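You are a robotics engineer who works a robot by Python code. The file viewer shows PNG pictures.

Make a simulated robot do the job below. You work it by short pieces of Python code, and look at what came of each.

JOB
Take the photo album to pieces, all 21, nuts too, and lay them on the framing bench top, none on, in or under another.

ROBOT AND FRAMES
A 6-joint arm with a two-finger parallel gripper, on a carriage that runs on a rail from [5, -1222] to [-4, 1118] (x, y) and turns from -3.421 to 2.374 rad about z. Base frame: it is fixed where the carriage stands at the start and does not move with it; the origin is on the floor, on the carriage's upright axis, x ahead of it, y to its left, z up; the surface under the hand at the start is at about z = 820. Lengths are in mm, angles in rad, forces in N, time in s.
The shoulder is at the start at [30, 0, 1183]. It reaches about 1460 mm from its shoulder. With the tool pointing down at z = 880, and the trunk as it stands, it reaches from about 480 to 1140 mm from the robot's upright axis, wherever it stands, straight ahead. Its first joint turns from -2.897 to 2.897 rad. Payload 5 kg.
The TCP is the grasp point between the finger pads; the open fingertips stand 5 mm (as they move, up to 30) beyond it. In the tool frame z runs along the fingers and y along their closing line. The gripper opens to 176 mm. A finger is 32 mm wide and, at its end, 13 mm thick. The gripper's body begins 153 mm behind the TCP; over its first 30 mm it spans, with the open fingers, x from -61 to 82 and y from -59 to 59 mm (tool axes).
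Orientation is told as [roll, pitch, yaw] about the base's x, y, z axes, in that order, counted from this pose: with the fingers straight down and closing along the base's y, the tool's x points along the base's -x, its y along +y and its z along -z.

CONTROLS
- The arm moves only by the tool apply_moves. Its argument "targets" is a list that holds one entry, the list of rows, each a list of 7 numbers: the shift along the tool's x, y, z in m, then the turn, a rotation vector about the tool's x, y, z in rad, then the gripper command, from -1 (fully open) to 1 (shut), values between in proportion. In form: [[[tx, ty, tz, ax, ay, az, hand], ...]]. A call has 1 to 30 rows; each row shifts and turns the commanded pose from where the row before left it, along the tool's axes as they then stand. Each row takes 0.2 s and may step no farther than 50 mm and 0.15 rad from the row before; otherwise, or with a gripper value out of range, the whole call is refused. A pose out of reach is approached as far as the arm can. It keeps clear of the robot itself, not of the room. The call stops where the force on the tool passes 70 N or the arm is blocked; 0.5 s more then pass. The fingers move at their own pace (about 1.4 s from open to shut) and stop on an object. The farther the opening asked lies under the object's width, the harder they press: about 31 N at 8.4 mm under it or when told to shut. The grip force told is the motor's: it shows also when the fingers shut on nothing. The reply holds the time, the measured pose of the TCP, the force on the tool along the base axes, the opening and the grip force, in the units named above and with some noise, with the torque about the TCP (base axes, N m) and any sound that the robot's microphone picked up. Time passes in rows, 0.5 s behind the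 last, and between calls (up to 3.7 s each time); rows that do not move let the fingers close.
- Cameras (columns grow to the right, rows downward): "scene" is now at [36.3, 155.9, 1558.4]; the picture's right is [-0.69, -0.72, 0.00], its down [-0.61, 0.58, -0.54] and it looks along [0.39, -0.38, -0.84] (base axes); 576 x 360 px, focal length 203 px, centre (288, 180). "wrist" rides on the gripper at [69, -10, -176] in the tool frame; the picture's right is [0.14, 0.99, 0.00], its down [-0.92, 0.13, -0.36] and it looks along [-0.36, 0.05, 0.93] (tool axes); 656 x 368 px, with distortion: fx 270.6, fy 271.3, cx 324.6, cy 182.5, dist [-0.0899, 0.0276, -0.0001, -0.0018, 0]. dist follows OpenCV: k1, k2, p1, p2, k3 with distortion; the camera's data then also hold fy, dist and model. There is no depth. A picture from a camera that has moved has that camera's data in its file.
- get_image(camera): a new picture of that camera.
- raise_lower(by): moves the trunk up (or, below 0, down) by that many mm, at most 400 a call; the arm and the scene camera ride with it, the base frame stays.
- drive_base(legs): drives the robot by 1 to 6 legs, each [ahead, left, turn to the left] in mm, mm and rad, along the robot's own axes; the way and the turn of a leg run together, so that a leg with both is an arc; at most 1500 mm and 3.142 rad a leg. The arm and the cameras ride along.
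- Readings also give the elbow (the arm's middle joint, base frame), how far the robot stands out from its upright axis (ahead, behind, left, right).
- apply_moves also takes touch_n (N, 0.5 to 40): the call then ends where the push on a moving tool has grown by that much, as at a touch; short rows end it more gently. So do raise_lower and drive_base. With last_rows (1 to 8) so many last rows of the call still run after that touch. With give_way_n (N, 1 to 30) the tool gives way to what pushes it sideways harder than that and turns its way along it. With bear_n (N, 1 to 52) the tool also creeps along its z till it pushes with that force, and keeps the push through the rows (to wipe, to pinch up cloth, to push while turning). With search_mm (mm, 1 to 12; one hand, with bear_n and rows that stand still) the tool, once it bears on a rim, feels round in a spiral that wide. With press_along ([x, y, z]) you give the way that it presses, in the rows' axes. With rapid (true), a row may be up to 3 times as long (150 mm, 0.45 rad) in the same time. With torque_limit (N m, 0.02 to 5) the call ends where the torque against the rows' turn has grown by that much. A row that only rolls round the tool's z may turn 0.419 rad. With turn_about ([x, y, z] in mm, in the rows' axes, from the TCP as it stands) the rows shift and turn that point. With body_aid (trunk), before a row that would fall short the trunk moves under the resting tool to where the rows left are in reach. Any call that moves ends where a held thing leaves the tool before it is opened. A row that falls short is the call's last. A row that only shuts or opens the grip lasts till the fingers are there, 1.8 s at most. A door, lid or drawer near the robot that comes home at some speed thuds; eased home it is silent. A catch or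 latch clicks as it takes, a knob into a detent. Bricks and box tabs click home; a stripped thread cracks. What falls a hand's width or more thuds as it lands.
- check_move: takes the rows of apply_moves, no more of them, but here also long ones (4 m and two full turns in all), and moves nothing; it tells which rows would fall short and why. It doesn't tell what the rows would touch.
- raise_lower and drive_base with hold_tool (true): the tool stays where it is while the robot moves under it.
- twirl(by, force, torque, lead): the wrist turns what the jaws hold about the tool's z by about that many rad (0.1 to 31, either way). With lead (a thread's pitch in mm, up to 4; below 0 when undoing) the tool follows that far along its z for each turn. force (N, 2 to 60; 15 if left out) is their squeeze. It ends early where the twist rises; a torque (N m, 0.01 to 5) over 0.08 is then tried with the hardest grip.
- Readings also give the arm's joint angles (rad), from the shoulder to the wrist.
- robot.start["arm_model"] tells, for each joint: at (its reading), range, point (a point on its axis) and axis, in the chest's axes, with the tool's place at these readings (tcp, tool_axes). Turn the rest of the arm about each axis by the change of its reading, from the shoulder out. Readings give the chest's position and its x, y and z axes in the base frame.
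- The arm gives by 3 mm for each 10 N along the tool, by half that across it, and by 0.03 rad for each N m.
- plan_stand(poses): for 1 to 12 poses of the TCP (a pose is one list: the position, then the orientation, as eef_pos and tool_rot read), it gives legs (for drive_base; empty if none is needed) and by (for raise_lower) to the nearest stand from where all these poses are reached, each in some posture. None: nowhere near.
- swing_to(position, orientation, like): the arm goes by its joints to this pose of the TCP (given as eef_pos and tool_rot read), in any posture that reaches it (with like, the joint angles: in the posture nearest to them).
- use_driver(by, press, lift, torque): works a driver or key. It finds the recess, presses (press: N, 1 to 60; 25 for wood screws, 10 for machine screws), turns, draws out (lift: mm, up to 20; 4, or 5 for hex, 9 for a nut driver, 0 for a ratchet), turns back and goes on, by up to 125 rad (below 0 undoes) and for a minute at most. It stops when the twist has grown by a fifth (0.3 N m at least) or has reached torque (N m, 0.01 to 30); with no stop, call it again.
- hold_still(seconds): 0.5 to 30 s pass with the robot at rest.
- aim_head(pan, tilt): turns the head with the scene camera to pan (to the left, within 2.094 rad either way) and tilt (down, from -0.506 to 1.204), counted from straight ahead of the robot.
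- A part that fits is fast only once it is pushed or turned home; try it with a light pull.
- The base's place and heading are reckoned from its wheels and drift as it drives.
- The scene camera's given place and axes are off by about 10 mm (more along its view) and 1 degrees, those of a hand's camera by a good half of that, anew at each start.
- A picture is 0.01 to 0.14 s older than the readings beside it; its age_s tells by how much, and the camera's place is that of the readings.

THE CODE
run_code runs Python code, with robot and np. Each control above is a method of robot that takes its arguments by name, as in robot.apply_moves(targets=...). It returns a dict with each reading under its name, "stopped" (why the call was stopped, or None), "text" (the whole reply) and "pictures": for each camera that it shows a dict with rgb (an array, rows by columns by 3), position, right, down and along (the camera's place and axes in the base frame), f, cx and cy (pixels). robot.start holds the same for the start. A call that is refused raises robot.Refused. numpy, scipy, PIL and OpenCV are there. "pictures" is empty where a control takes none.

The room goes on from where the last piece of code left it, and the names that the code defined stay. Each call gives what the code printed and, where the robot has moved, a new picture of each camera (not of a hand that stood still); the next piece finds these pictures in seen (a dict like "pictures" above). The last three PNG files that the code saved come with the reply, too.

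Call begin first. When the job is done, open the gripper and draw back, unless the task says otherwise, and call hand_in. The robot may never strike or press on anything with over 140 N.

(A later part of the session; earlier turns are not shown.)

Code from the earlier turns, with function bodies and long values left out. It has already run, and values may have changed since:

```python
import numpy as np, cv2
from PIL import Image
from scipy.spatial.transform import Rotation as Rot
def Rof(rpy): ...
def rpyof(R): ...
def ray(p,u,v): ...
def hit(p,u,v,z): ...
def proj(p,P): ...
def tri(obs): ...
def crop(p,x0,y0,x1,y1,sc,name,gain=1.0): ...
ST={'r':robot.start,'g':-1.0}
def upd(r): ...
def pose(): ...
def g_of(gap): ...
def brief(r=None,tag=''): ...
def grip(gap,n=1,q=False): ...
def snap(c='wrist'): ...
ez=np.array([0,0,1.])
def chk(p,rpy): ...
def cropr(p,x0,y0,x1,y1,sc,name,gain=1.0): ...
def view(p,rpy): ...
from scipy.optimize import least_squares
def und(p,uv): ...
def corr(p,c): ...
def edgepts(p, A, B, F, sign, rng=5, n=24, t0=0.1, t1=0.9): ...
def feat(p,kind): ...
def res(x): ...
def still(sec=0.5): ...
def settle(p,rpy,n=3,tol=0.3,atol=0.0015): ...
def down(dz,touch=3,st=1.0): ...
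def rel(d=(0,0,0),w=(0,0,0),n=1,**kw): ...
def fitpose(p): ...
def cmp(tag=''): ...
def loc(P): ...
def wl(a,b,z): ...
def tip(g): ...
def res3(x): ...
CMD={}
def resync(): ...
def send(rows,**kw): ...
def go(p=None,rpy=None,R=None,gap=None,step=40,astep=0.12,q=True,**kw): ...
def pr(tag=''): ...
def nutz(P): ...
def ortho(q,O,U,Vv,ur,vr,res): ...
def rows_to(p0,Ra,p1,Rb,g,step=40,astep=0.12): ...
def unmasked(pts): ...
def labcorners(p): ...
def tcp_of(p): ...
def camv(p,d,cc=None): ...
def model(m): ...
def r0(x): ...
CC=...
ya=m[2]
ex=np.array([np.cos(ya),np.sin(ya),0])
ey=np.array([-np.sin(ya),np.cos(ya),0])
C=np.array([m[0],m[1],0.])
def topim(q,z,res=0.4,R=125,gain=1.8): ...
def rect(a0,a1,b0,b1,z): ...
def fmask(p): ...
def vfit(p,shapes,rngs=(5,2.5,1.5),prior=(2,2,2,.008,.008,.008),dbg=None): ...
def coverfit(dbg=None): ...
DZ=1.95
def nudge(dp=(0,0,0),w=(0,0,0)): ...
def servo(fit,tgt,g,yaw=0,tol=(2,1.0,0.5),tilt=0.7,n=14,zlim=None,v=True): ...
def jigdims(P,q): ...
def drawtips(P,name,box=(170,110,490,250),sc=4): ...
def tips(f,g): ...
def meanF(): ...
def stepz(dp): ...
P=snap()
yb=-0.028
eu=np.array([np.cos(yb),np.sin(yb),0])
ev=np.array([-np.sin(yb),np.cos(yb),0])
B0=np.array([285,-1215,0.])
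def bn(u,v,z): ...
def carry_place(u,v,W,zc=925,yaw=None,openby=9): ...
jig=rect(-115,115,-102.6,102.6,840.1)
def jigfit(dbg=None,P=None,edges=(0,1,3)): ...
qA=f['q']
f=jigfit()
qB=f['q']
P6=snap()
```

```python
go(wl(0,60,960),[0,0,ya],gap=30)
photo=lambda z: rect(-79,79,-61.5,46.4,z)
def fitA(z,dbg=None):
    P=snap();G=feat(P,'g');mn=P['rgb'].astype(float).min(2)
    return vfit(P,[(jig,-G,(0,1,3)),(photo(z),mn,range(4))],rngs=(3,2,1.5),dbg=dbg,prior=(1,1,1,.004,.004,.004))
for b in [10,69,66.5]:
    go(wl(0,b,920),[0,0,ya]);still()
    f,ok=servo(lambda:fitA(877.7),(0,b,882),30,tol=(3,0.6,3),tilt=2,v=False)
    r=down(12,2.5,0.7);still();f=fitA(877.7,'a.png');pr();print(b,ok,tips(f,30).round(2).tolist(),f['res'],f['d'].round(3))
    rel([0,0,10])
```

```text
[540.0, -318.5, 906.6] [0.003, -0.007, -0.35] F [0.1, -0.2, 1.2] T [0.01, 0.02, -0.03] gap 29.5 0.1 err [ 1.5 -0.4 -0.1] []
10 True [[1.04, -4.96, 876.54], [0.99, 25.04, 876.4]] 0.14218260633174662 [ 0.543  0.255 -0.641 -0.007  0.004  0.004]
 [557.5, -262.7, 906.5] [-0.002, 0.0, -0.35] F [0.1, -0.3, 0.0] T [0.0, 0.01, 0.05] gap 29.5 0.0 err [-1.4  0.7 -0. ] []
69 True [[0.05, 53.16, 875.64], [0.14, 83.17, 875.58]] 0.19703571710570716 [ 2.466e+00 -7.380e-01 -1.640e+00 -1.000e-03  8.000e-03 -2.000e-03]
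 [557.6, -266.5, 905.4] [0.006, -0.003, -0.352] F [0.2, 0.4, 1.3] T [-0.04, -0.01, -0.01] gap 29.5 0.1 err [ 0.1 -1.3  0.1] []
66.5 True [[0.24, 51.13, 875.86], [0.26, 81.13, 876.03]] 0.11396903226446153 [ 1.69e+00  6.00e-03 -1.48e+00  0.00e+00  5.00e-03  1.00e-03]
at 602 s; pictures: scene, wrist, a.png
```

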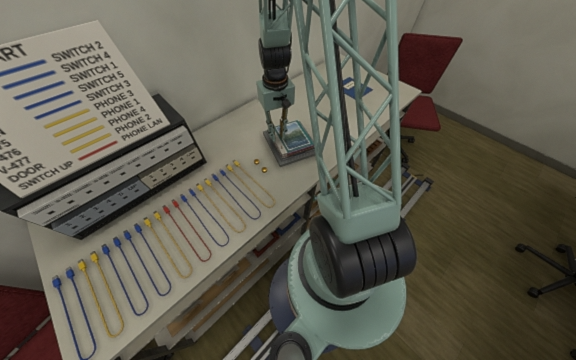

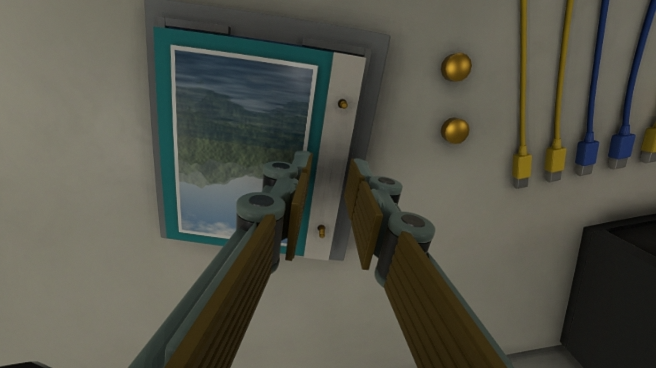

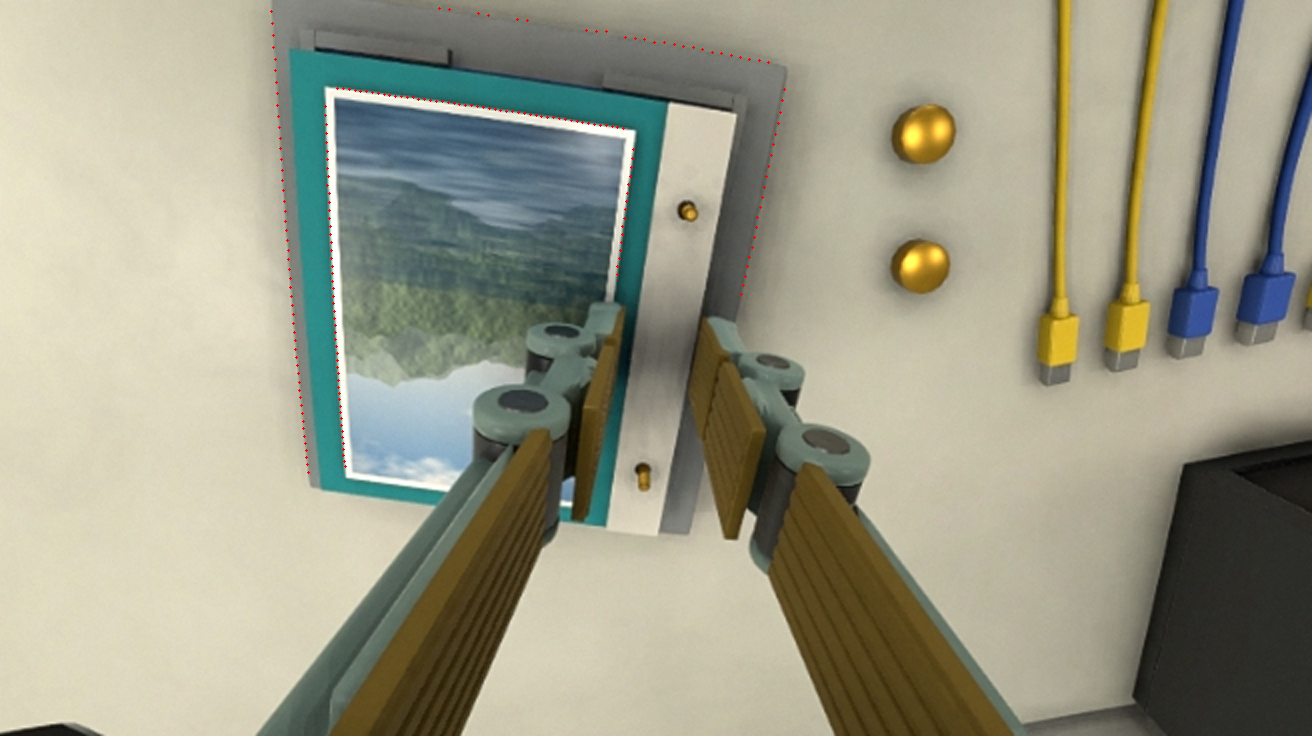

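```python
for b,g,a in [(68.5,14,0),(68.5,28,0),(69.5,28,0),(68.5,60,0),(68.5,30,98)]:
    rel([0,0,4]);go(wl(a,b,917),[0,0,ya]);grip(g,q=True);still()
    f,ok=servo(lambda:fitA(877.7),(a,b,880),g,tol=(1.5,0.5,2),tilt=2,v=False)
    r=down(12,3,0.7);still();f=fitA(877.7);pr();print(b,g,ok,tips(f,g).round(2).tolist(),f['res'],f['d'].round(3))
    rel([0,0,-1]);still();f=fitA(877.7);pr();print(b,g,ok,tips(f,g).round(2).tolist(),f['res'],f['d'].round(3))
    rel([0,0,10])
    if g==60: rel([0,0,25]);go(wl(98,b,940),[0,0,ya],gap=30)
```

```text
[557.5, -263.5, 904.8] [0.001, -0.011, -0.356] F [-0.1, -0.7, 1.6] T [0.01, 0.03, 0.0] gap 13.3 0.2 err [-0.4  0.3 -0. ] []
68.5 14 True [[-0.11, 61.41, 875.46], [-0.07, 75.41, 875.5]] 0.1196594310220303 [ 1.405e+00  7.060e-01 -1.574e+00 -1.000e-03  2.000e-03  3.000e-03]
 [557.5, -263.4, 904.5] [0.001, -0.009, -0.356] F [0.3, -0.1, 2.8] T [0.0, 0.06, -0.01] gap 13.3 0.0 err [-0.4  0.4  0.7] []
68.5 14 True [[-0.11, 61.51, 874.65], [-0.06, 75.51, 874.66]] 0.1149591833428798 [ 1.534  0.84  -2.236 -0.004  0.003  0.003]
 [559.2, -262.7, 906.0] [0.001, -0.003, -0.354] F [0.2, 0.0, 0.3] T [-0.03, -0.01, 0.02] gap 27.9 0.1 err [-0.   0.4 -0. ] []
68.5 28 True [[1.15, 55.3, 875.86], [1.16, 83.3, 875.9]] 0.12031095681269588 [ 2.013e+00 -6.300e-02 -5.880e-01 -0.000e+00  1.000e-03  3.000e-03]
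 [558.8, -263.6, 906.4] [0.001, -0.005, -0.352] F [0.8, -0.9, 3.3] T [-0.07, 0.0, 0.06] gap 27.9 0.2 err [-0.4 -0.5  1.4] []
68.5 28 True [[0.73, 55.46, 875.63], [0.7, 83.46, 875.66]] 0.12764843862426822 [ 0.449 -0.198 -0.735 -0.    -0.001  0.002]
 [558.9, -263.0, 906.0] [-0.003, 0.007, -0.353] F [0.6, -0.6, 0.4] T [-0.03, -0.03, 0.0] gap 27.9 0.0 err [ 0.  -0.7  0. ] []
69.5 28 True [[1.1, 54.95, 876.04], [1.11, 82.95, 876.01]] 0.13566589429316975 [ 0.778 -0.675 -0.783  0.    -0.003  0.003]
 [558.8, -263.3, 905.0] [-0.006, 0.005, -0.355] F [-0.2, 0.1, 3.6] T [-0.08, -0.02, 0.0] gap 27.3 0.0 err [-0.1 -1.   0. ] []
69.5 28 True [[-0.17, 54.79, 875.26], [-0.13, 82.79, 875.18]] 0.11319067632035384 [ 1.338e+00  1.200e-02  6.400e-02  2.000e-03 -1.000e-03  2.000e-03]
 [557.6, -263.7, 905.4] [0.0, 0.002, -0.353] F [-0.8, 0.5, 0.7] T [-0.04, -0.01, -0.02] gap 59.7 0.1 err [-0.3 -0.6 -0. ] []
68.5 60 True [[-0.42, 37.96, 877.35], [-0.28, 97.96, 877.82]] 0.10579436150573843 [ 0.86   0.085  1.328  0.006 -0.002  0.002]
 [558.7, -263.0, 905.9] [-0.001, 0.002, -0.355] F [-0.7, 0.6, 2.2] T [-0.06, 0.07, -0.03] gap 59.7 0.0 err [0.8 0.1 1.5] []
68.5 60 True [[-0.39, 37.89, 876.81], [-0.16, 97.9, 876.93]] 0.13375445699189997 [-0.439 -1.49  -0.737  0.002  0.003  0.002]
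 [649.5, -296.9, 903.6] [-0.004, 0.001, -0.356] F [1.0, 0.9, 0.4] T [-0.01, -0.03, 0.0] gap 29.7 0.0 err [-1.6 -0.3 -0. ] []
68.5 30 True [[97.69, 52.53, 873.99], [97.82, 82.53, 873.94]] 0.10163432773916237 [-0.026 -0.283 -0.145  0.002  0.001  0.001]
 [649.6, -296.9, 903.4] [-0.009, 0.003, -0.353] F [0.6, 0.5, 2.0] T [-0.04, 0.05, 0.01] gap 29.7 0.0 err [-1.5 -0.3  0.8] []
68.5 30 True [[97.7, 52.48, 873.78], [97.85, 82.48, 873.7]] 0.10565810711935227 [-0.058 -0.367 -0.226  0.002  0.001  0.001]
at 644 s; pictures: scene, wrist
```

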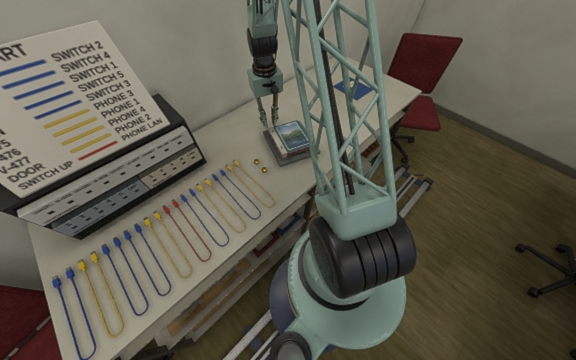

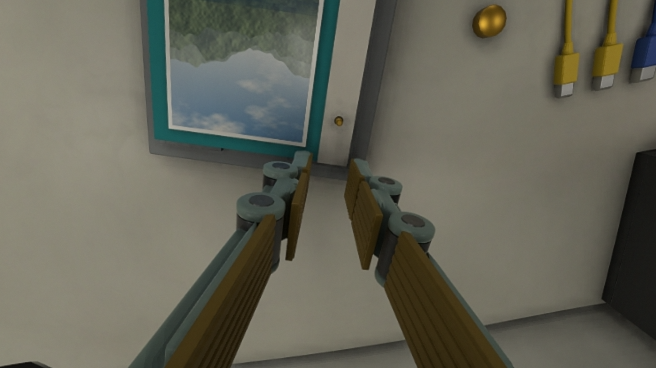

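```python
rel([0,0,25]);go(wl(0,3,935),[0,0,ya],gap=168);go(wl(0,3,900),[0,0,ya]);still()
def leafcol(P,q,z):
    uv=proj(q,[wl(a,b,z) for a in np.linspace(-70,70,15) for b in(-68,52)]).round().astype(int)
    return np.median(P['rgb'][uv[:,1],uv[:,0]].astype(float),0)
def leafF(P,col):
    im=P['rgb'].astype(float);c=col-col.mean();c/=np.linalg.norm(c);return im@c
def measure_leaf(P,zs,dbg=None):
    q=corr(P,CC);M=fmask(P);col=leafcol(P,q,zs-2.4);FL=leafF(P,col);mn=P['rgb'].astype(float).min(2)
    x=np.r_[np.zeros(6),-75,-79,79,-61.5,46.4,-90,90,57,81]
    def shp(x): return [(rect(-90,90,x[6],57,zs-2.4),FL,(0,2,3)),(rect(*x[7:11],zs),mn,range(4)),(rect(*x[11:15],zs),mn,range(4))]
    for rng in(4,2.5,1.5):
        q=camv(P,x[:6]);ob=[]
        for k,(Q,F,edges) in enumerate(shp(x)):
            for e in edges:
                pts=edgepts(q,Q[e],Q[(e+1)%4],F,Q.mean(0),rng=rng,n=50,t0=.06,t1=.94)
                if len(pts): pts=pts[M[pts[:,1].round().astype(int),pts[:,0].round().astype(int)]==0]
                if len(pts)>5: ob.append((k,e,und(P,pts),pts))
        x0=np.r_[np.zeros(6),-75,-79,79,-61.5,46.4,-90,90,57,81]
        def rs(x):
            q2=camv(P,x[:6]);B=np.c_[q2['right'],q2['down'],q2['along']];S=shp(x);out=[(x-x0)/np.r_[2,1,2,.005,.005,.005,[5]*9]]
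            for k,e,xy,_ in ob:
                Q=S[k][0];l=np.cross((Q[e]-q2['position'])@B,(Q[(e+1)%4]-q2['position'])@B);l/=np.linalg.norm(l[:2]);out.append((xy@l[:2]+l[2])*270/0.4)
            return np.concatenate(out)
        o=least_squares(rs,x,loss='soft_l1',x_scale='jac');x=o.x
    if dbg:
        im=cv2.resize(np.clip(P['rgb']*1.5,0,255).astype(np.uint8),None,fx=2,fy=2,interpolation=cv2.INTER_CUBIC)
        for *_,pts in ob:
            for u,v in pts: cv2.circle(im,(int(u*2+1),int(v*2+1)),1,(255,0,0),-1)
        Image.fromarray(im).save(dbg)
    return x,np.median(abs(o.fun[15:]))*.4
np.set_printoptions(suppress=True,linewidth=200)
for k in range(3):
    x,r_=measure_leaf(snap(),877.7,'a.png');print(x[:3].round(2),(x[3:6]*1000).round(1),x[6:].round(2),r_)
    nudge([3*(-1)**k,2,2])
```

```text
[ 1.87 -0.02 -0.12] [-0.4 -0.8  1.4] [-75.88 -78.89  79.77 -62.22  46.19 -89.57  90.38  56.61  80.74] 0.10109358232712473
[0.2  0.07 0.4 ] [ 0.1  0.2 -0.4] [-75.89 -78.91  79.74 -62.25  46.33 -89.66  90.42  56.71  80.9 ] 0.09975432799672501
[ 0.96 -0.24  0.38] [0.5 2.5 0.3] [-74.62 -78.89  79.69 -61.01  47.44 -89.61  90.55  57.84  81.96] 0.10177729723087406
at 649 s; pictures: scene, wrist, a.png
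```

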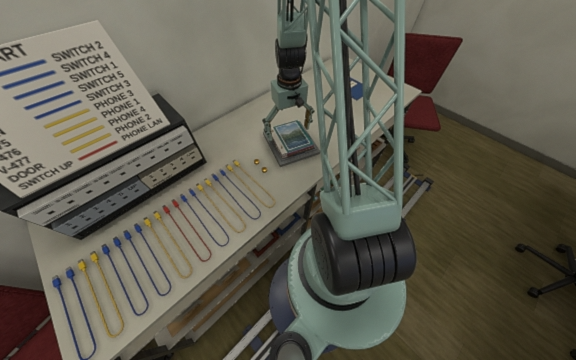

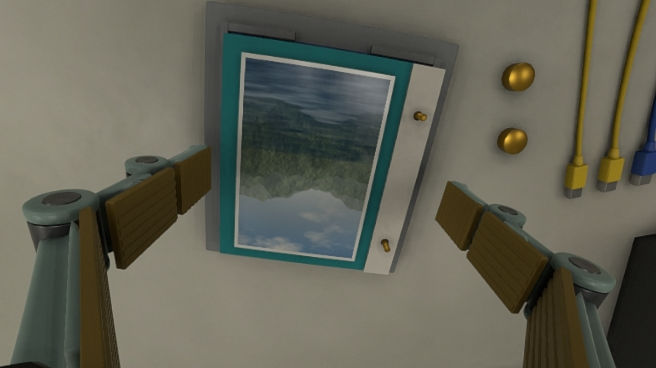

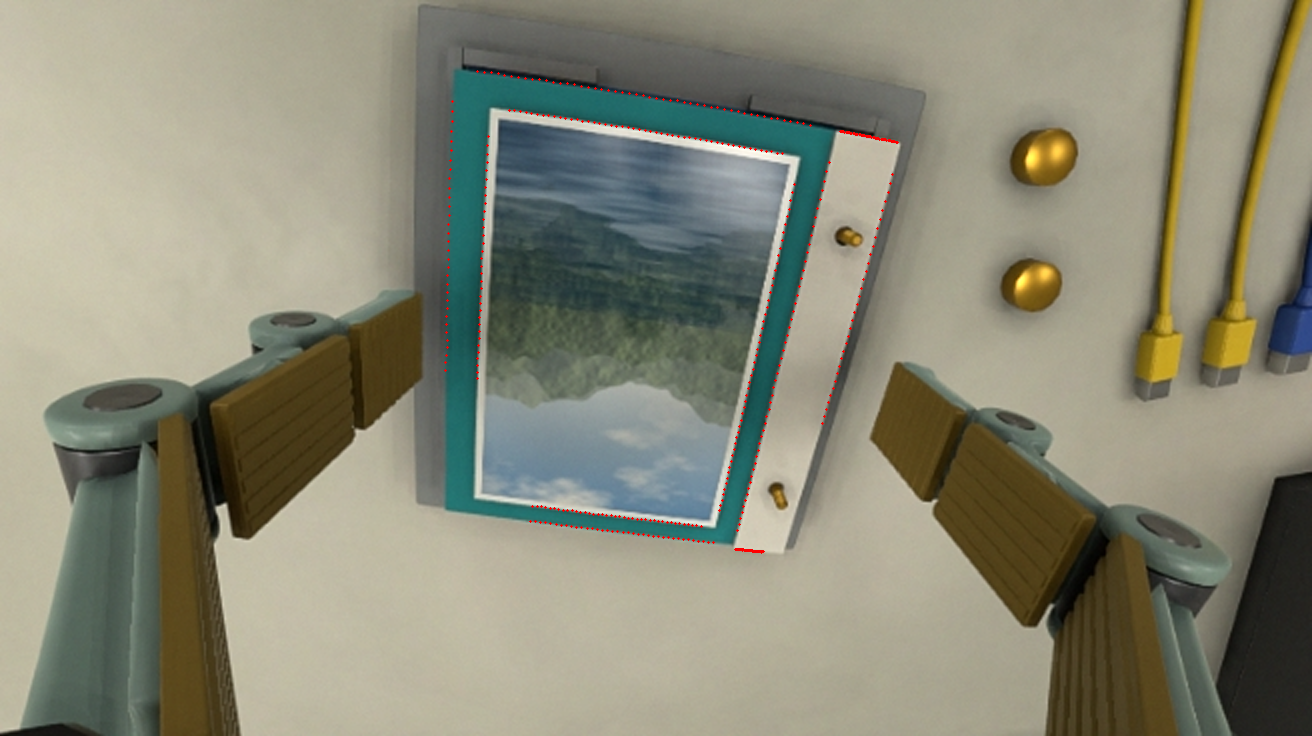

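```python
LF={}
def leaffit(dbg=None,rngs=(4,2.5,1.5)):
    P=snap();zs=LF['zs'];FL=leafF(P,LF['col']);mn=P['rgb'].astype(float).min(2)
    x=LF['x']
    f=vfit(P,[(rect(-90,90,x[0],57,zs-2.4),FL,(0,2,3)),(rect(*x[1:5],zs),mn,range(4))],rngs=rngs,dbg=dbg,prior=(3,3,3,.008,.008,.008))
    f['t']=f['t']+ez*LF['dz'];return f
def leaf_prepare(zs):
    go(wl(0,4,zs+45),[0,0,ya],gap=140);go(wl(0,4,zs+tip(140)+6),[0,0,ya],step=10);still()
    P=snap();x,r_=measure_leaf(P,zs,'a.png');sh=-75.4-x[6]
    xx=x[6:].copy();xx[[0,3,4,7,8]]+=sh
    LF.update(zs=zs,col=leafcol(P,corr(P,CC),zs-2.4),x=xx,dz=0.)
    print('col',LF['col'],'d',x[:3].round(1),(x[3:6]*1000).round(1),'dims',xx.round(1),'sh',round(sh,1),'res',round(r_,2))
    dzs=[]
    for k in range(2):
        r=down(14,2.5,0.8);still();f=leaffit();T=tips(f,ST['r']['finger_gap']);pr('touch');print('   ',T.round(2).tolist(),round(f['res'],2),f['n'])
        dzs.append(zs-T[1,2]);rel([0,0,5])
    LF['dz']=min(dzs) if abs(dzs[0]-dzs[1])>0.4 and False else float(np.mean(dzs));print('dz',np.round(dzs,2))
leaf_prepare(877.7)
```

```text
col [20.  61.5 61.5] d [-0.2 -0.1  0.5] [-0.8 -0.1  0.4] dims [-75.4 -78.9  79.7 -61.8  46.7 -89.6  90.4  57.1  81.2] sh -0.5 res 0.1
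touch [539.6, -325.3, 894.7] [0.003, -0.006, -0.343] F [0.4, 0.4, 1.0] T [0.1, -0.03, -0.04] gap 140.1 0.0 err [ 1.1 -1.9  0.1] []
    [[3.46, -65.53, 876.51], [2.73, 74.57, 877.58]] 0.1 273
touch [540.4, -324.2, 894.7] [0.003, -0.006, -0.343] F [0.0, -1.3, 2.2] T [0.1, -0.01, -0.03] gap 140.1 0.9 err [ 2.  -0.8 -0. ] []
    [[3.27, -65.24, 876.37], [2.44, 74.86, 877.5]] 0.1 272
dz [0.12 0.2 ]
at 659 s; pictures: scene, wrist, a.png
```

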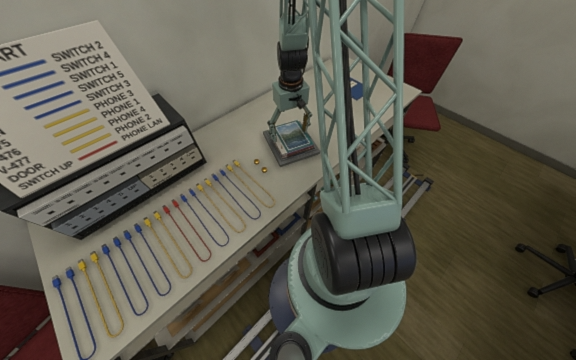

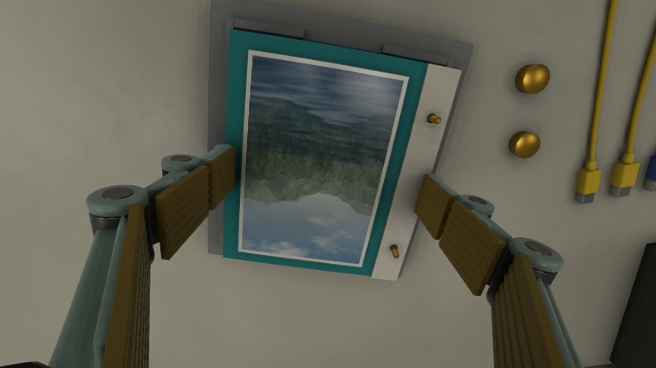

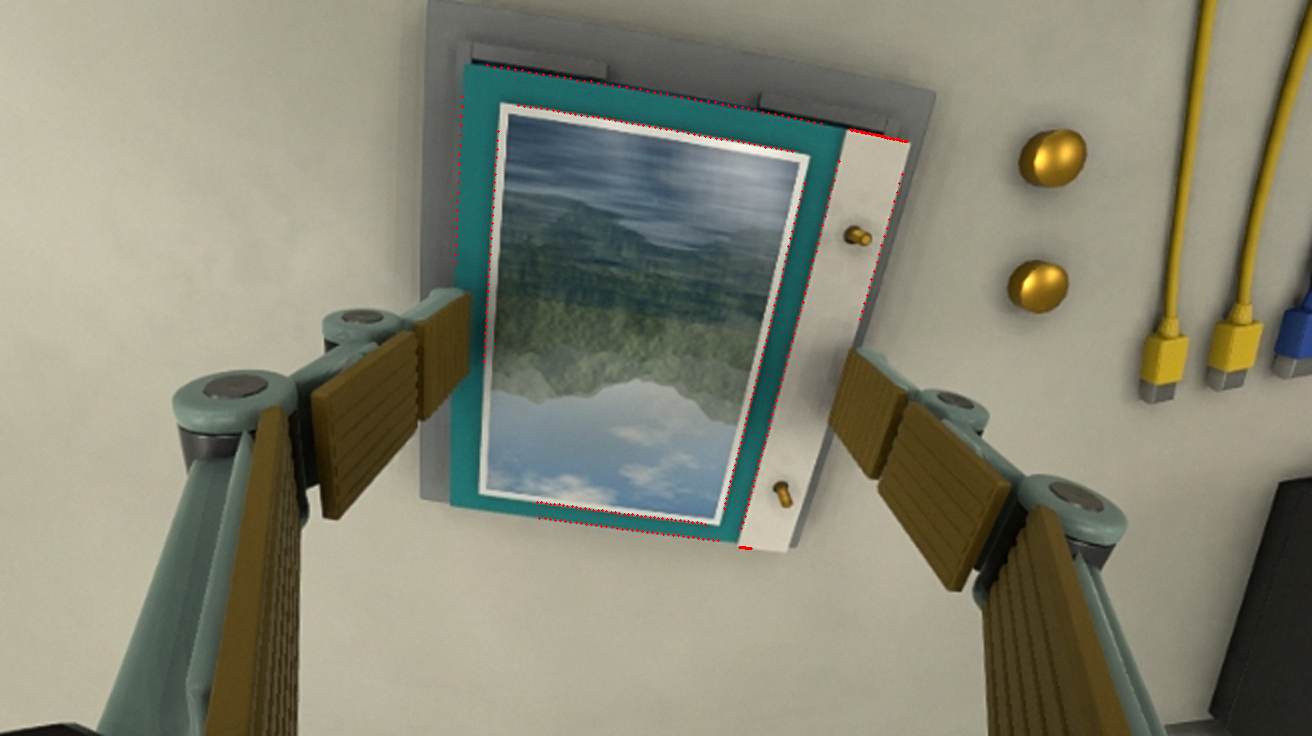

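```python
def leaf_grip(depth=5.1,bc=2.9,close=152.5):
    zs=LF['zs'];grip(165,q=True)
    go(wl(-2,bc-1.2,zs-depth+tip(156.4)-DZ+2.2),[0,0,ya],step=2,touch_n=4)
    f,ok=servo(leaffit,(0,bc,zs-depth),156.4,tol=(2,0.7,0.45),tilt=0.65,n=25)
    if not ok: print('servo failed');return False
    grip(close,q=True);pr('grip')
    f=leaffit('b.png');T=tips(f,ST['r']['finger_gap']);print('   depth',(zs-T[:,2]).round(2),'b',T[:,1].round(1),'a',T[:,0].round(1))
    r=ST['r']
    return r['finger_gap']>154.5 and r['finger_force']>6 and abs(r['force'][2])<4
print(leaf_grip())
```

```text
0 tips [[1.0, -76.2, 872.1], [1.3, 80.2, 872.3]] e [-1.1  0.9  0.4] w [-1.3  3.   2.4] res 0.1 286 F [0.3, 0.5, -0.2]
1 tips [[0.1, -75.9, 872.3], [0.5, 80.5, 872.1]] e [-0.3  0.6  0.4] w [ 1.4 -6.5  2.8] res 0.1 285 F [0.1, 1.1, -0.4]
grip [536.2, -325.2, 883.7] [-0.003, 0.007, -0.351] F [0.9, 0.6, 0.1] T [0.09, -0.03, 0.0] gap 156.2 10.5 err [ 0.8 -1.3 -1.8] []
   depth [5.97 5.45] b [-75.6  80.6] a [-0.1  0.2]
True
at 663 s; pictures: scene, wrist, b.png
```

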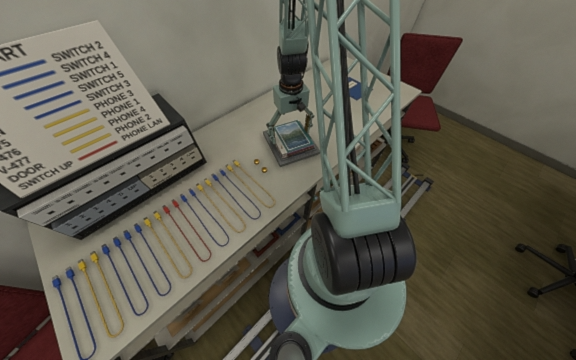

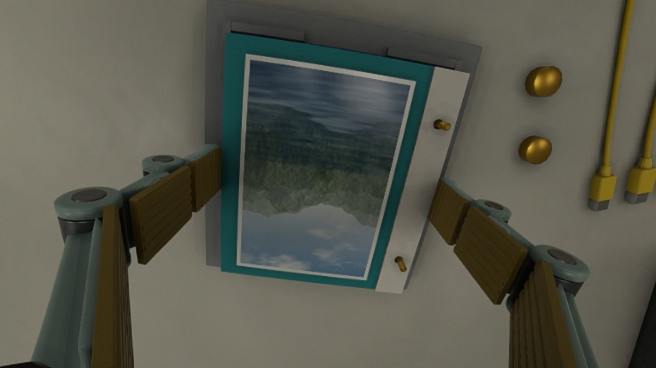

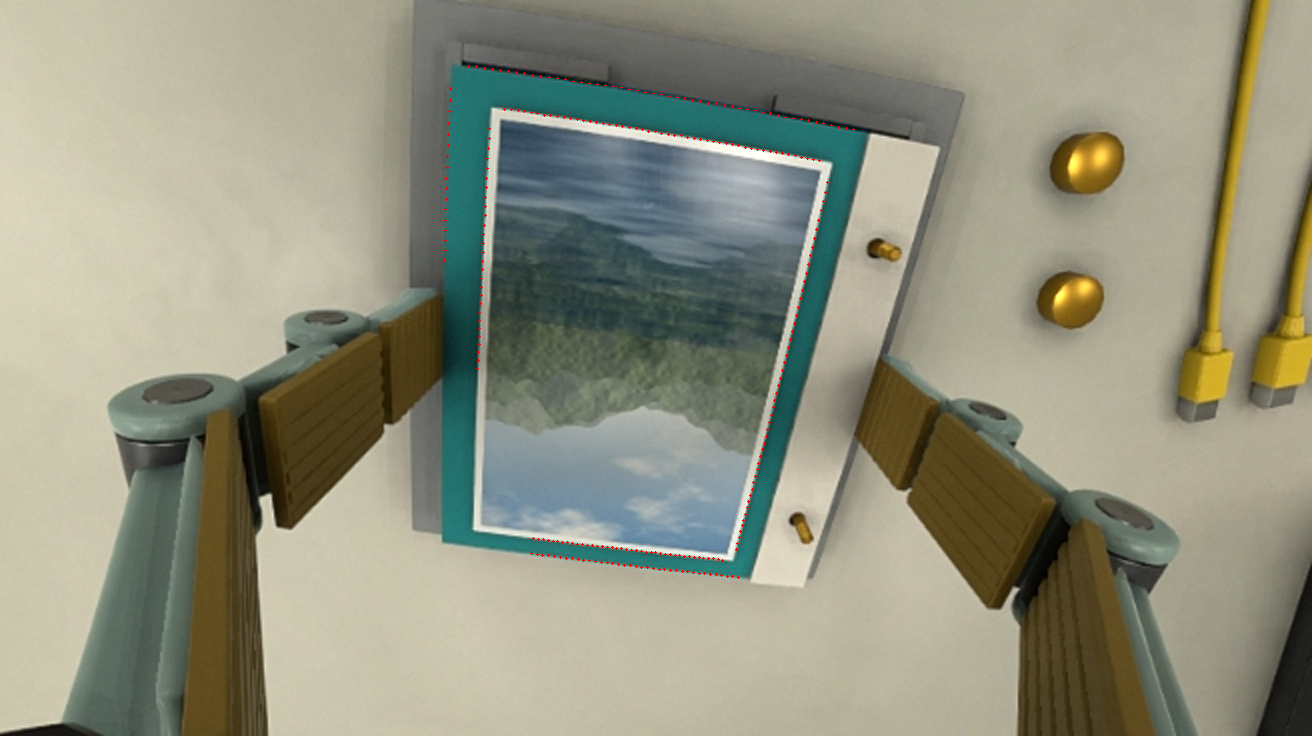

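```python
def lift_posts(H,W,st=2.0,lim=6,v=True):
    p0,_=pose();i=0
    while pose()[0][2]<p0[2]+H and i<60:
        F=meanF() if i else np.zeros(3);lat=np.r_[F[:2],0];lat=lat*0.25 if np.linalg.norm(lat)>0.9 else lat*0
        e=p0-pose()[0];e[2]=0
        up=st if (F[2]>-3 and np.linalg.norm(F[:2])<3) else 0.0
        if up==0 and F[2]<-3 and np.linalg.norm(F[:2])<1.5: up=0.7
        r=stepz(np.clip(lat,-1.5,1.5)+0.15*e+[0,0,up]);i+=1
        if v: print(i,(pose()[0]-p0).round(1),meanF().round(1),r['wrist_torque'],r['finger_gap'],r['finger_force'])
        if r['stopped'] or meanF()[2]<-lim or r['finger_gap']<W-2.5: pr('PROBLEM '+str(r['stopped']));return False
    return i<60
ok=lift_posts(24,156);print(ok)
still(3);print(meanF())
f=leaffit('b.png') if False else None
```

```text
1 [-0.6 -0.4  3.8] [-0.  -0.2 -0.2] [0.02, 0.0, -0.01] 156.2 10.1
2 [-0.4  1.5  5. ] [-0.  -0.  -0.6] [0.02, 0.0, 0.0] 156.2 10.5
3 [-0.3  1.   7.7] [-0.1  0.  -0.4] [0.0, -0.01, -0.03] 156.2 10.7
4 [0.3 1.2 8.8] [-0.3  0.2 -0.3] [-0.02, -0.03, 0.02] 156.2 10.0
5 [-0.8 -0.4 10.1] [-0.   0.4 -0.8] [0.0, 0.04, -0.01] 156.2 9.7
6 [-0.4 -0.4 12.5] [ 0.7  0.2 -0.6] [0.01, 0.01, 0.03] 156.2 10.5
7 [-0.7  0.9 14.3] [ 0.1  0.2 -0.5] [-0.03, 0.0, 0.0] 156.2 10.6
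8 [ 0.2  0.1 16.5] [-0.2 -0.  -0.3] [0.02, 0.03, 0.0] 156.2 10.2
9 [-0.3  0.3 18.5] [ 0.3 -0.1 -0.3] [0.0, 0.02, -0.03] 156.2 9.8
10 [ 0.2  0.5 21. ] [-0.1 -0.1 -0.6] [0.03, 0.03, 0.01] 156.2 10.2
11 [ 0.4 -0.9 21.8] [-0.2 -0.1 -0.5] [0.01, -0.03, 0.0] 156.2 10.6
12 [ 0.9 -1.  25.8] [ 0.1  0.1 -0.8] [0.02, 0.0, -0.04] 156.2 10.4
True
[ 0.13 -0.03 -0.63]
at 678 s; pictures: scene, wrist
```

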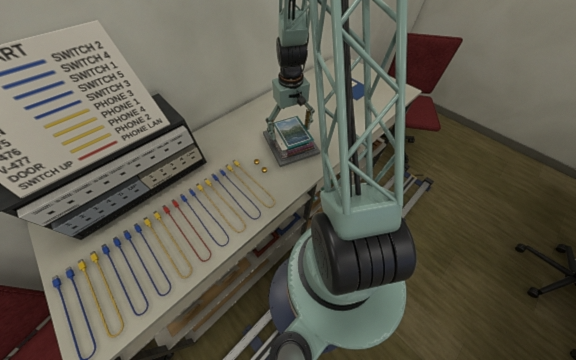

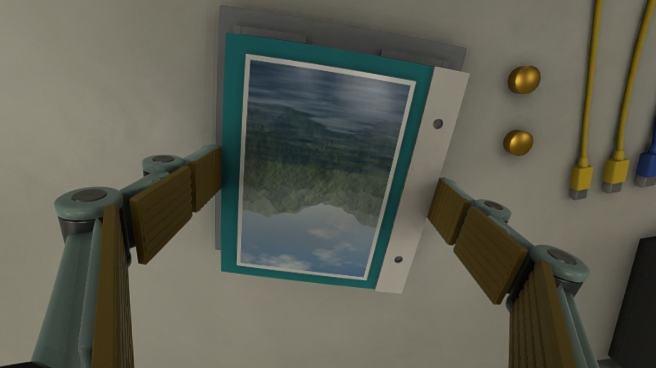

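```python
rel([0,0,10],n=4)
print(carry_place(530,475,156))
P=snap();crop(P,150,0,520,330,3,'a.png',1.5)
```

```text
over [832.1, -753.2, 847.0] [-0.001, -0.004, -0.025] F [0.1, -0.2, -0.4] T [0.04, -0.01, 0.0] gap 156.2 10.2 err [3.6 1.5 0.1] []
down stopped in row 16: the force on the tool [830.0, -752.8, 832.8] [-0.001, -0.004, -0.025] F [1.2, 0.7, 0.0] T [-0.02, 0.01, 0.0] gap 156.2 10.2 err [ 1.5  1.9 -0. ] []
open [830.0, -752.8, 832.8] [-0.001, -0.004, -0.025] F [-1.0, -0.2, -0.1] T [0.0, 0.03, -0.02] gap 165.5 0.1 err [ 1.5  1.9 -0. ] []
True
at 694 s; pictures: scene, wrist, a.png
```

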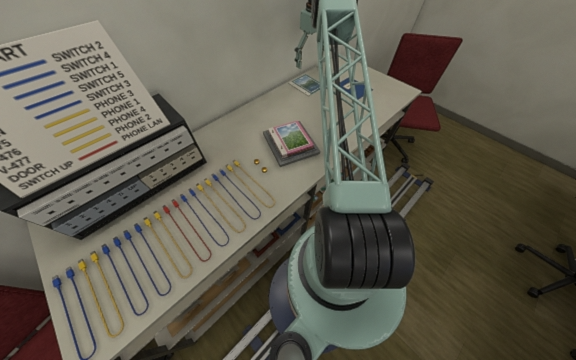

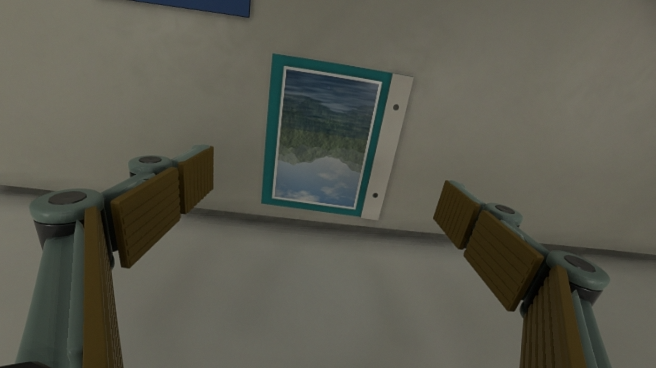

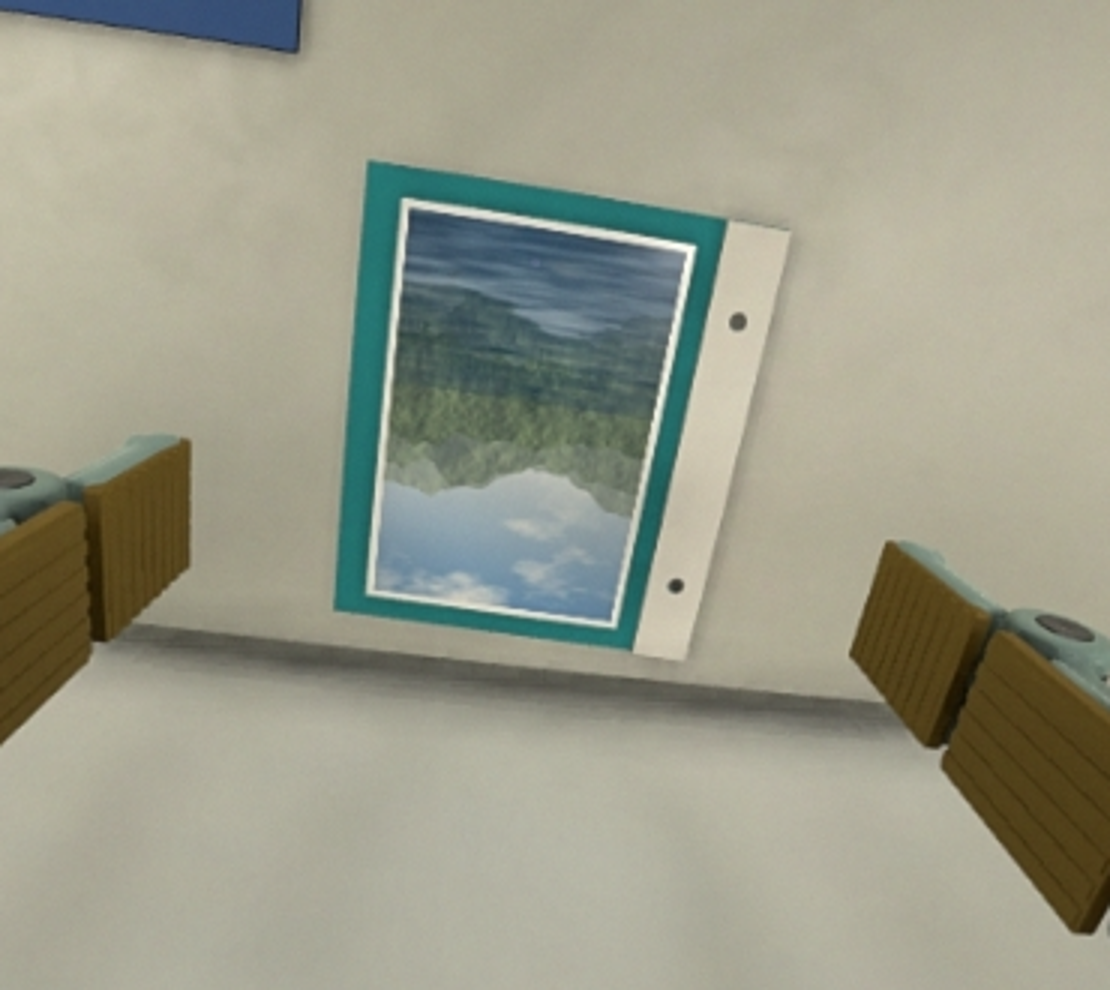

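```python
ALB=(C.copy(),ya)
def frame(c,y):
    global C,ya,ex,ey
    C=np.array([c[0],c[1],0.]);ya=y;ex=np.array([np.cos(y),np.sin(y),0]);ey=np.array([-np.sin(y),np.cos(y),0])
def refit_frame(rngs=(7,4,2,1.5)):
    # move the working frame onto the leaf as the camera sees it
    P=snap();zs=LF['zs'];FL=leafF(P,LF['col']);mn=P['rgb'].astype(float).min(2);x=LF['x']
    f=vfit(P,[(rect(-90,90,x[0],57,zs-2.4),FL,(0,2,3)),(rect(*x[1:5],zs),mn,range(4))],rngs=rngs,prior=(8,8,2,.004,.004,.03))
    d=f['d'];t,_=tcp_of(P);Rz=Rot.from_rotvec([0,0,-d[5]]).as_matrix()
    Cn=t+Rz@(C+ez*zs-(t+d[:3]));frame(Cn,ya-d[5])
    print('leaf at',C[:2].round(1),round(ya,4),'d',d.round(3),'res',round(f['res'],2),f['n'])
    return f['res']
def strip_pick(u,v,end=-1):
    frame(bn(u,v-3,0),yb);LF['zs']=825.0;LF['dz']=0
    go(wl(0,20,905),[0,0,ya],gap=140);still()
    if refit_frame()>0.2: return False
    x,r_=measure_leaf(snap(),825.0);sh=-75.4-x[6];sb=(x[13]+x[14])/2+sh;print('spacer b',x[13]+sh,x[14]+sh,'a',x[11:13])
    a=end*97.3+(0.4 if end>0 else 0.4)
    go(wl(a-3.5,sb-1.9,880),[0,0,ya],gap=31);go(wl(a-3.5,sb-1.9,858),[0,0,ya],step=8);still()
    f,ok=servo(leaffit,(a,sb,828),31,tol=(0.8,1.0,2),tilt=1.2,n=20)
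    if not ok: return False
    r=down(12,2.0,0.7);pr('touch');f=leaffit('b.png');T=tips(f,31);print('   ',T.round(1).tolist())
    return T
T=strip_pick(530,475)
```

```text
leaf at [ 831.3 -754.8] -0.0258 d [-3.252 -3.221  1.724  0.     0.001 -0.002] res 0.11 280
spacer b 56.093384455064516 80.19508756225072 a [-89.57566915  90.65547965]
0 tips [[-99.8, 55.1, 834.0], [-99.8, 86.1, 834.0]] e [ 2.9 -2.4 -6. ] w [-1.1 -4.4  0.2] res 0.09 146 F [-0.3, -0.5, 0.2]
1 tips [[-97.0, 53.0, 826.9], [-97.0, 84.0, 827.1]] e [ 0.1 -0.3  1. ] w [-7.4  0.6  0.1] res 0.1 148 F [0.5, 0.2, 0.0]
touch [737.8, -686.3, 850.9] [0.004, -0.002, -0.026] F [0.6, 0.0, 0.2] T [0.0, 0.0, 0.01] gap 30.5 0.1 err [ 2.   1.6 -0. ] []
    [[-97.0, 53.2, 826.3], [-97.0, 84.2, 826.5]]
at 700 s; pictures: scene, wrist, b.png
```

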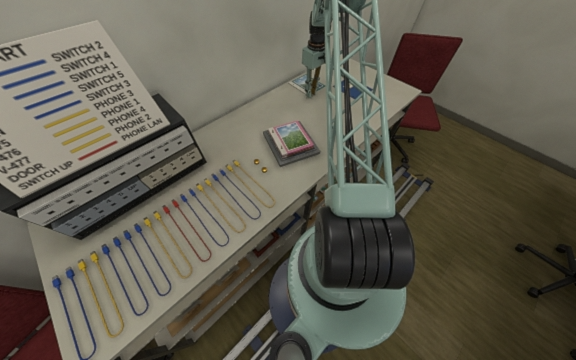

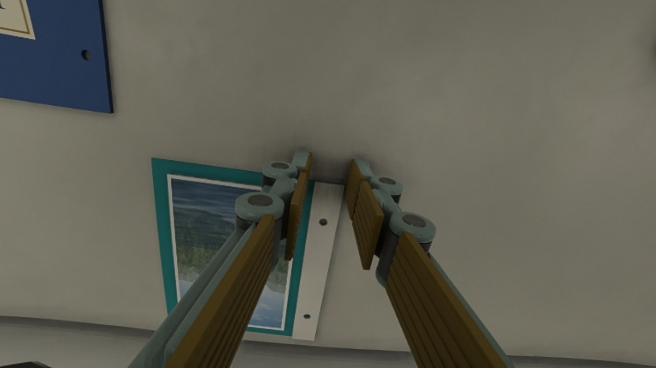

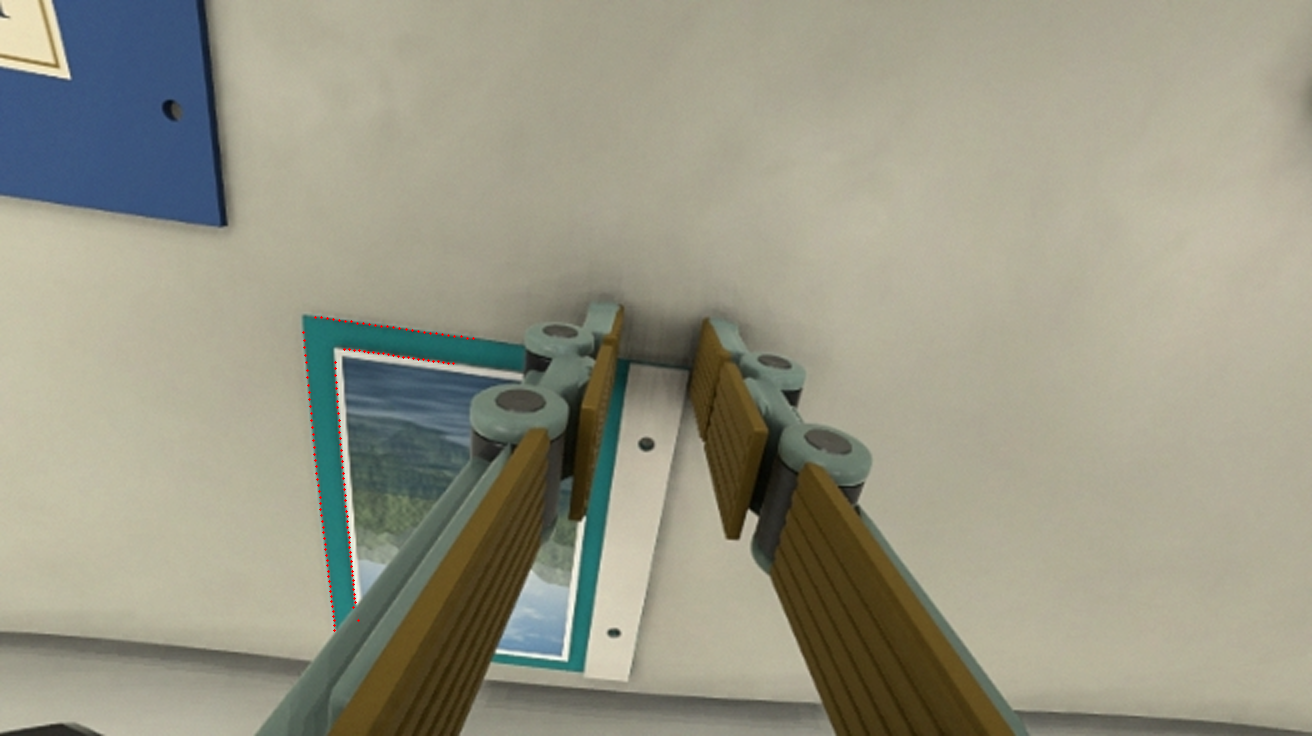

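```python
grip(19,q=True);still();pr()
crop(snap(),228,100,428,350,3.5,'a.png',1.5)
r=rel([0,0,10],n=8);still(2);pr();print(meanF())
crop(snap(),228,100,428,350,3.5,'b.png',1.5)
```

```text
[736.2, -687.4, 851.2] [0.003, -0.004, -0.026] F [0.1, 0.0, 2.9] T [-0.01, -0.02, 0.03] gap 18.2 0.0 err [0.4 0.5 0.3] []
 [736.3, -687.7, 862.0] [0.004, -0.002, -0.026] F [-0.2, 1.0, -0.2] T [-0.02, 0.0, 0.01] gap 18.2 0.0 err [0.4 0.2 0.9] []
[ 0.07 -0.04  0.  ]
at 705 s; pictures: scene, wrist, a.png, b.png
```

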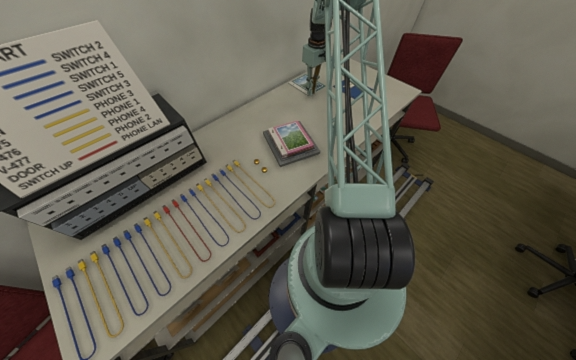

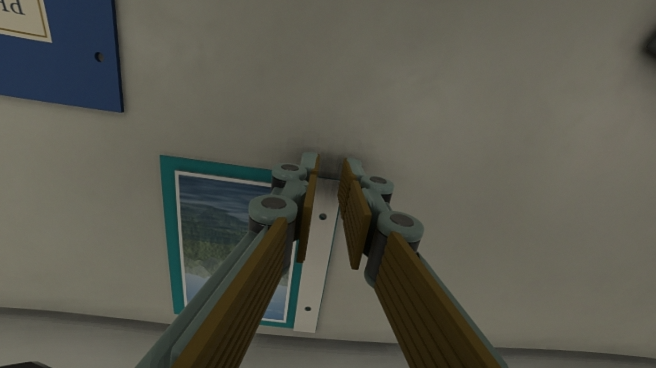

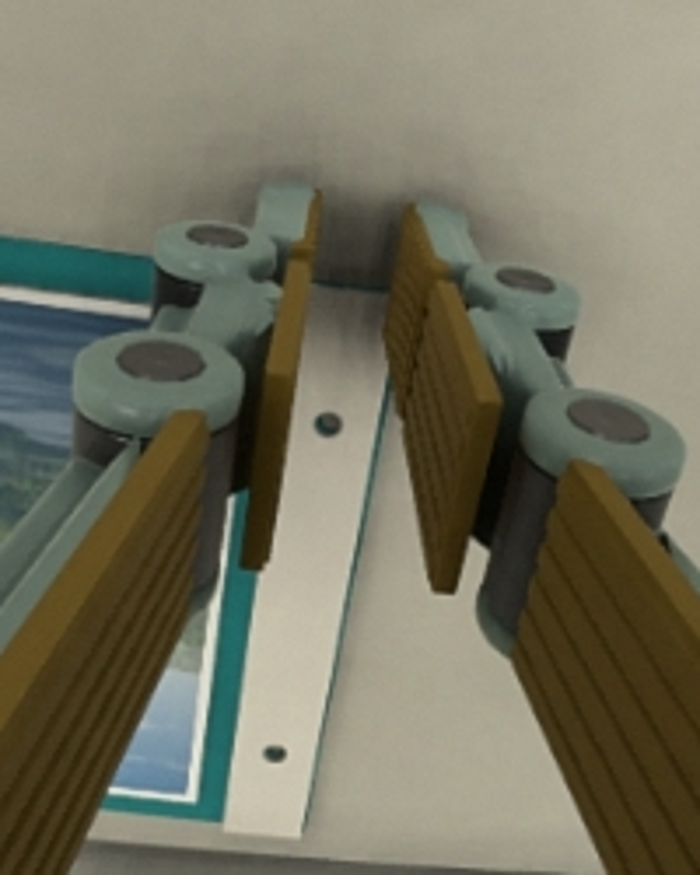

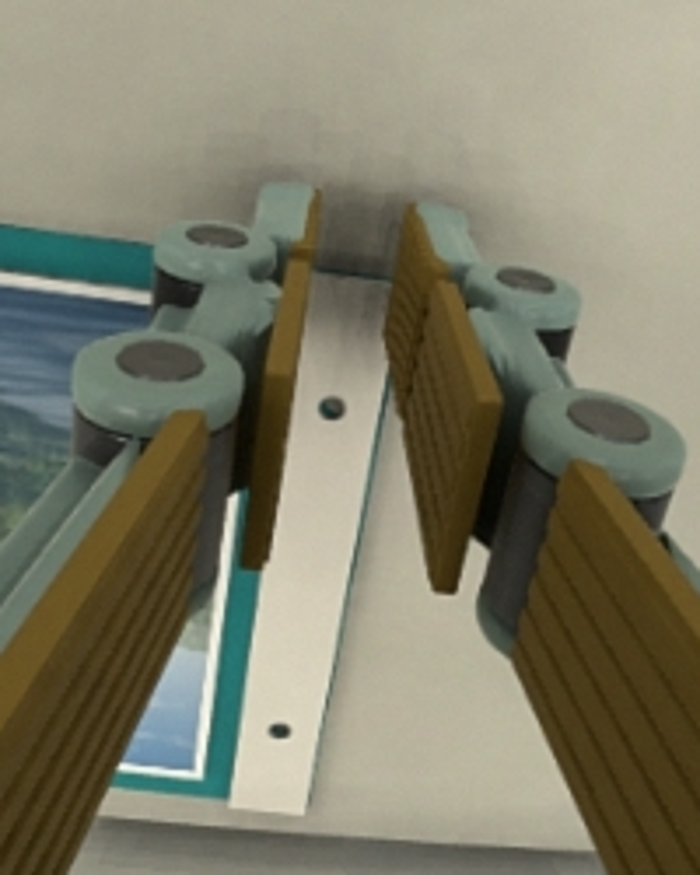

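```python
ZT=823.3
def leaffit2(dbg=None):
    P=snap();zs=LF['zs'];FL=leafF(P,LF['col']);mn=P['rgb'].astype(float).min(2);x=LF['x']
    return vfit(P,[(rect(-90,90,x[0],57,zs-2.4),FL,(0,2,3)),(rect(*x[1:5],zs),mn,range(4))],rngs=(4,2.5,1.5),dbg=dbg,prior=(3,3,.6,.002,.002,.006))
def spacer_line(f):
    q=f['q'];mn=q['rgb'].astype(float).min(2);zs=LF['zs'];Q=rect(-90,90,57,81,zs)
    pts=edgepts(q,Q[3],Q[0],mn,Q.mean(0),rng=6,n=40,t0=.06,t1=.94)
    L=loc([hit(q,u,v,zs) for u,v in pts]);pf=np.polyfit(L[:,0],L[:,1],1)
    return pf,np.std(L[:,1]-np.polyval(pf,L[:,0]))
def strip_pick(u=None,v=None,end=-1,over=8.7):
    if u is not None: frame(bn(u,v-3,0),yb)
    LF['zs']=ZT;LF['dz']=0
    go(wl(0,20,900),[0,0,ya],gap=140);still()
    if refit_frame()>0.2: return None
    f=leaffit2();pf,sd=spacer_line(f);print('spacer inner edge',pf.round(4),round(sd,2))
    sb=np.polyval(pf,end*86)+12;a=end*(106-over)+0.4
    go(wl(a-3.5,sb-1.9,880),[0,0,ya],gap=30);go(wl(a-3.5,sb-1.9,856),[0,0,ya],step=8);still()
    f,ok=servo(leaffit2,(a,sb,ZT+2.5),30,tol=(0.8,0.9,2),tilt=1.2,n=20)
    if not ok: return None
    r=down(12,2.0,0.7);pr('touch');f=leaffit2('b.png');T=tips(f,30);print('   ',T.round(1).tolist())
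    return T
rel([0,0,20])
T=strip_pick()
if T is not None:
    grip(22.5,q=True);pr();still();pr();print(tips(leaffit2(),24).round(1).tolist())
    crop(snap(),228,100,428,350,3.5,'a.png',1.5)
```

```text
leaf at [ 833.3 -753.8] -0.0259 d [-2.026 -0.97  -0.601  0.     0.001  0.   ] res 0.11 276
spacer inner edge [ 0.0039 55.1074] 0.11
0 tips [[-99.8, 55.6, 829.0], [-99.8, 85.6, 829.1]] e [ 2.9 -3.8 -3.2] w [-3.2  5.3 -0.5] res 0.08 148 F [-0.9, -1.1, -0.5]
1 tips [[-96.1, 49.9, 823.2], [-96.0, 79.9, 822.9]] e [-0.8  1.9  2.8] w [ 8.4 -5.5  1.8] res 0.11 153 F [-0.2, 0.5, 0.0]
2 tips [[-96.5, 52.9, 825.3], [-96.4, 82.9, 825.2]] e [-0.5 -1.2  0.6] w [ 3.2 -8.1  3.4] res 0.1 153 F [-0.9, -0.6, 0.5]
3 tips [[-97.9, 52.7, 826.8], [-98.2, 82.7, 826.9]] e [ 1.2 -1.  -1. ] w [-3.7  6.4 -9.9] res 0.1 147 F [-0.1, 0.2, 0.8]
4 tips [[-95.7, 50.1, 823.9], [-95.6, 80.1, 823.8]] e [-1.2  1.6  1.9] w [2.9 0.1 2.7] res 0.11 152 F [0.0, 0.1, 0.6]
5 tips [[-96.5, 50.9, 826.1], [-96.4, 80.9, 826.3]] e [-0.5  0.9 -0.4] w [-6.  -7.4  2.8] res 0.11 153 F [-0.1, -0.7, 0.5]
6 tips [[-97.6, 51.8, 827.3], [-97.6, 81.8, 827.4]] e [ 0.7 -0.  -1.6] w [-3.3  5.2 -0.9] res 0.08 147 F [-0.4, -0.7, 0.1]
touch [735.5, -688.8, 850.4] [-0.001, -0.008, -0.026] F [-0.3, -0.8, 0.4] T [-0.02, -0.03, 0.02] gap 29.6 0.0 err [ 0.1 -0.  -0. ] []
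    [[-98.2, 53.0, 824.9], [-98.2, 83.0, 825.0]]
 [735.3, -688.4, 852.2] [-0.001, -0.008, -0.026] F [-0.2, -0.6, 1.2] T [0.07, 0.0, -0.01] gap 22.6 0.1 err [-0.1  0.4  1.8] []
 [735.3, -688.4, 852.3] [0.001, -0.009, -0.026] F [-0.7, -0.1, 3.2] T [0.0, -0.02, -0.01] gap 22.6 0.0 err [-0.1  0.4  1.9] []
[[-96.8, 55.4, 823.9], [-96.6, 79.4, 823.7]]
at 717 s; pictures: scene, wrist, b.png, a.png
```

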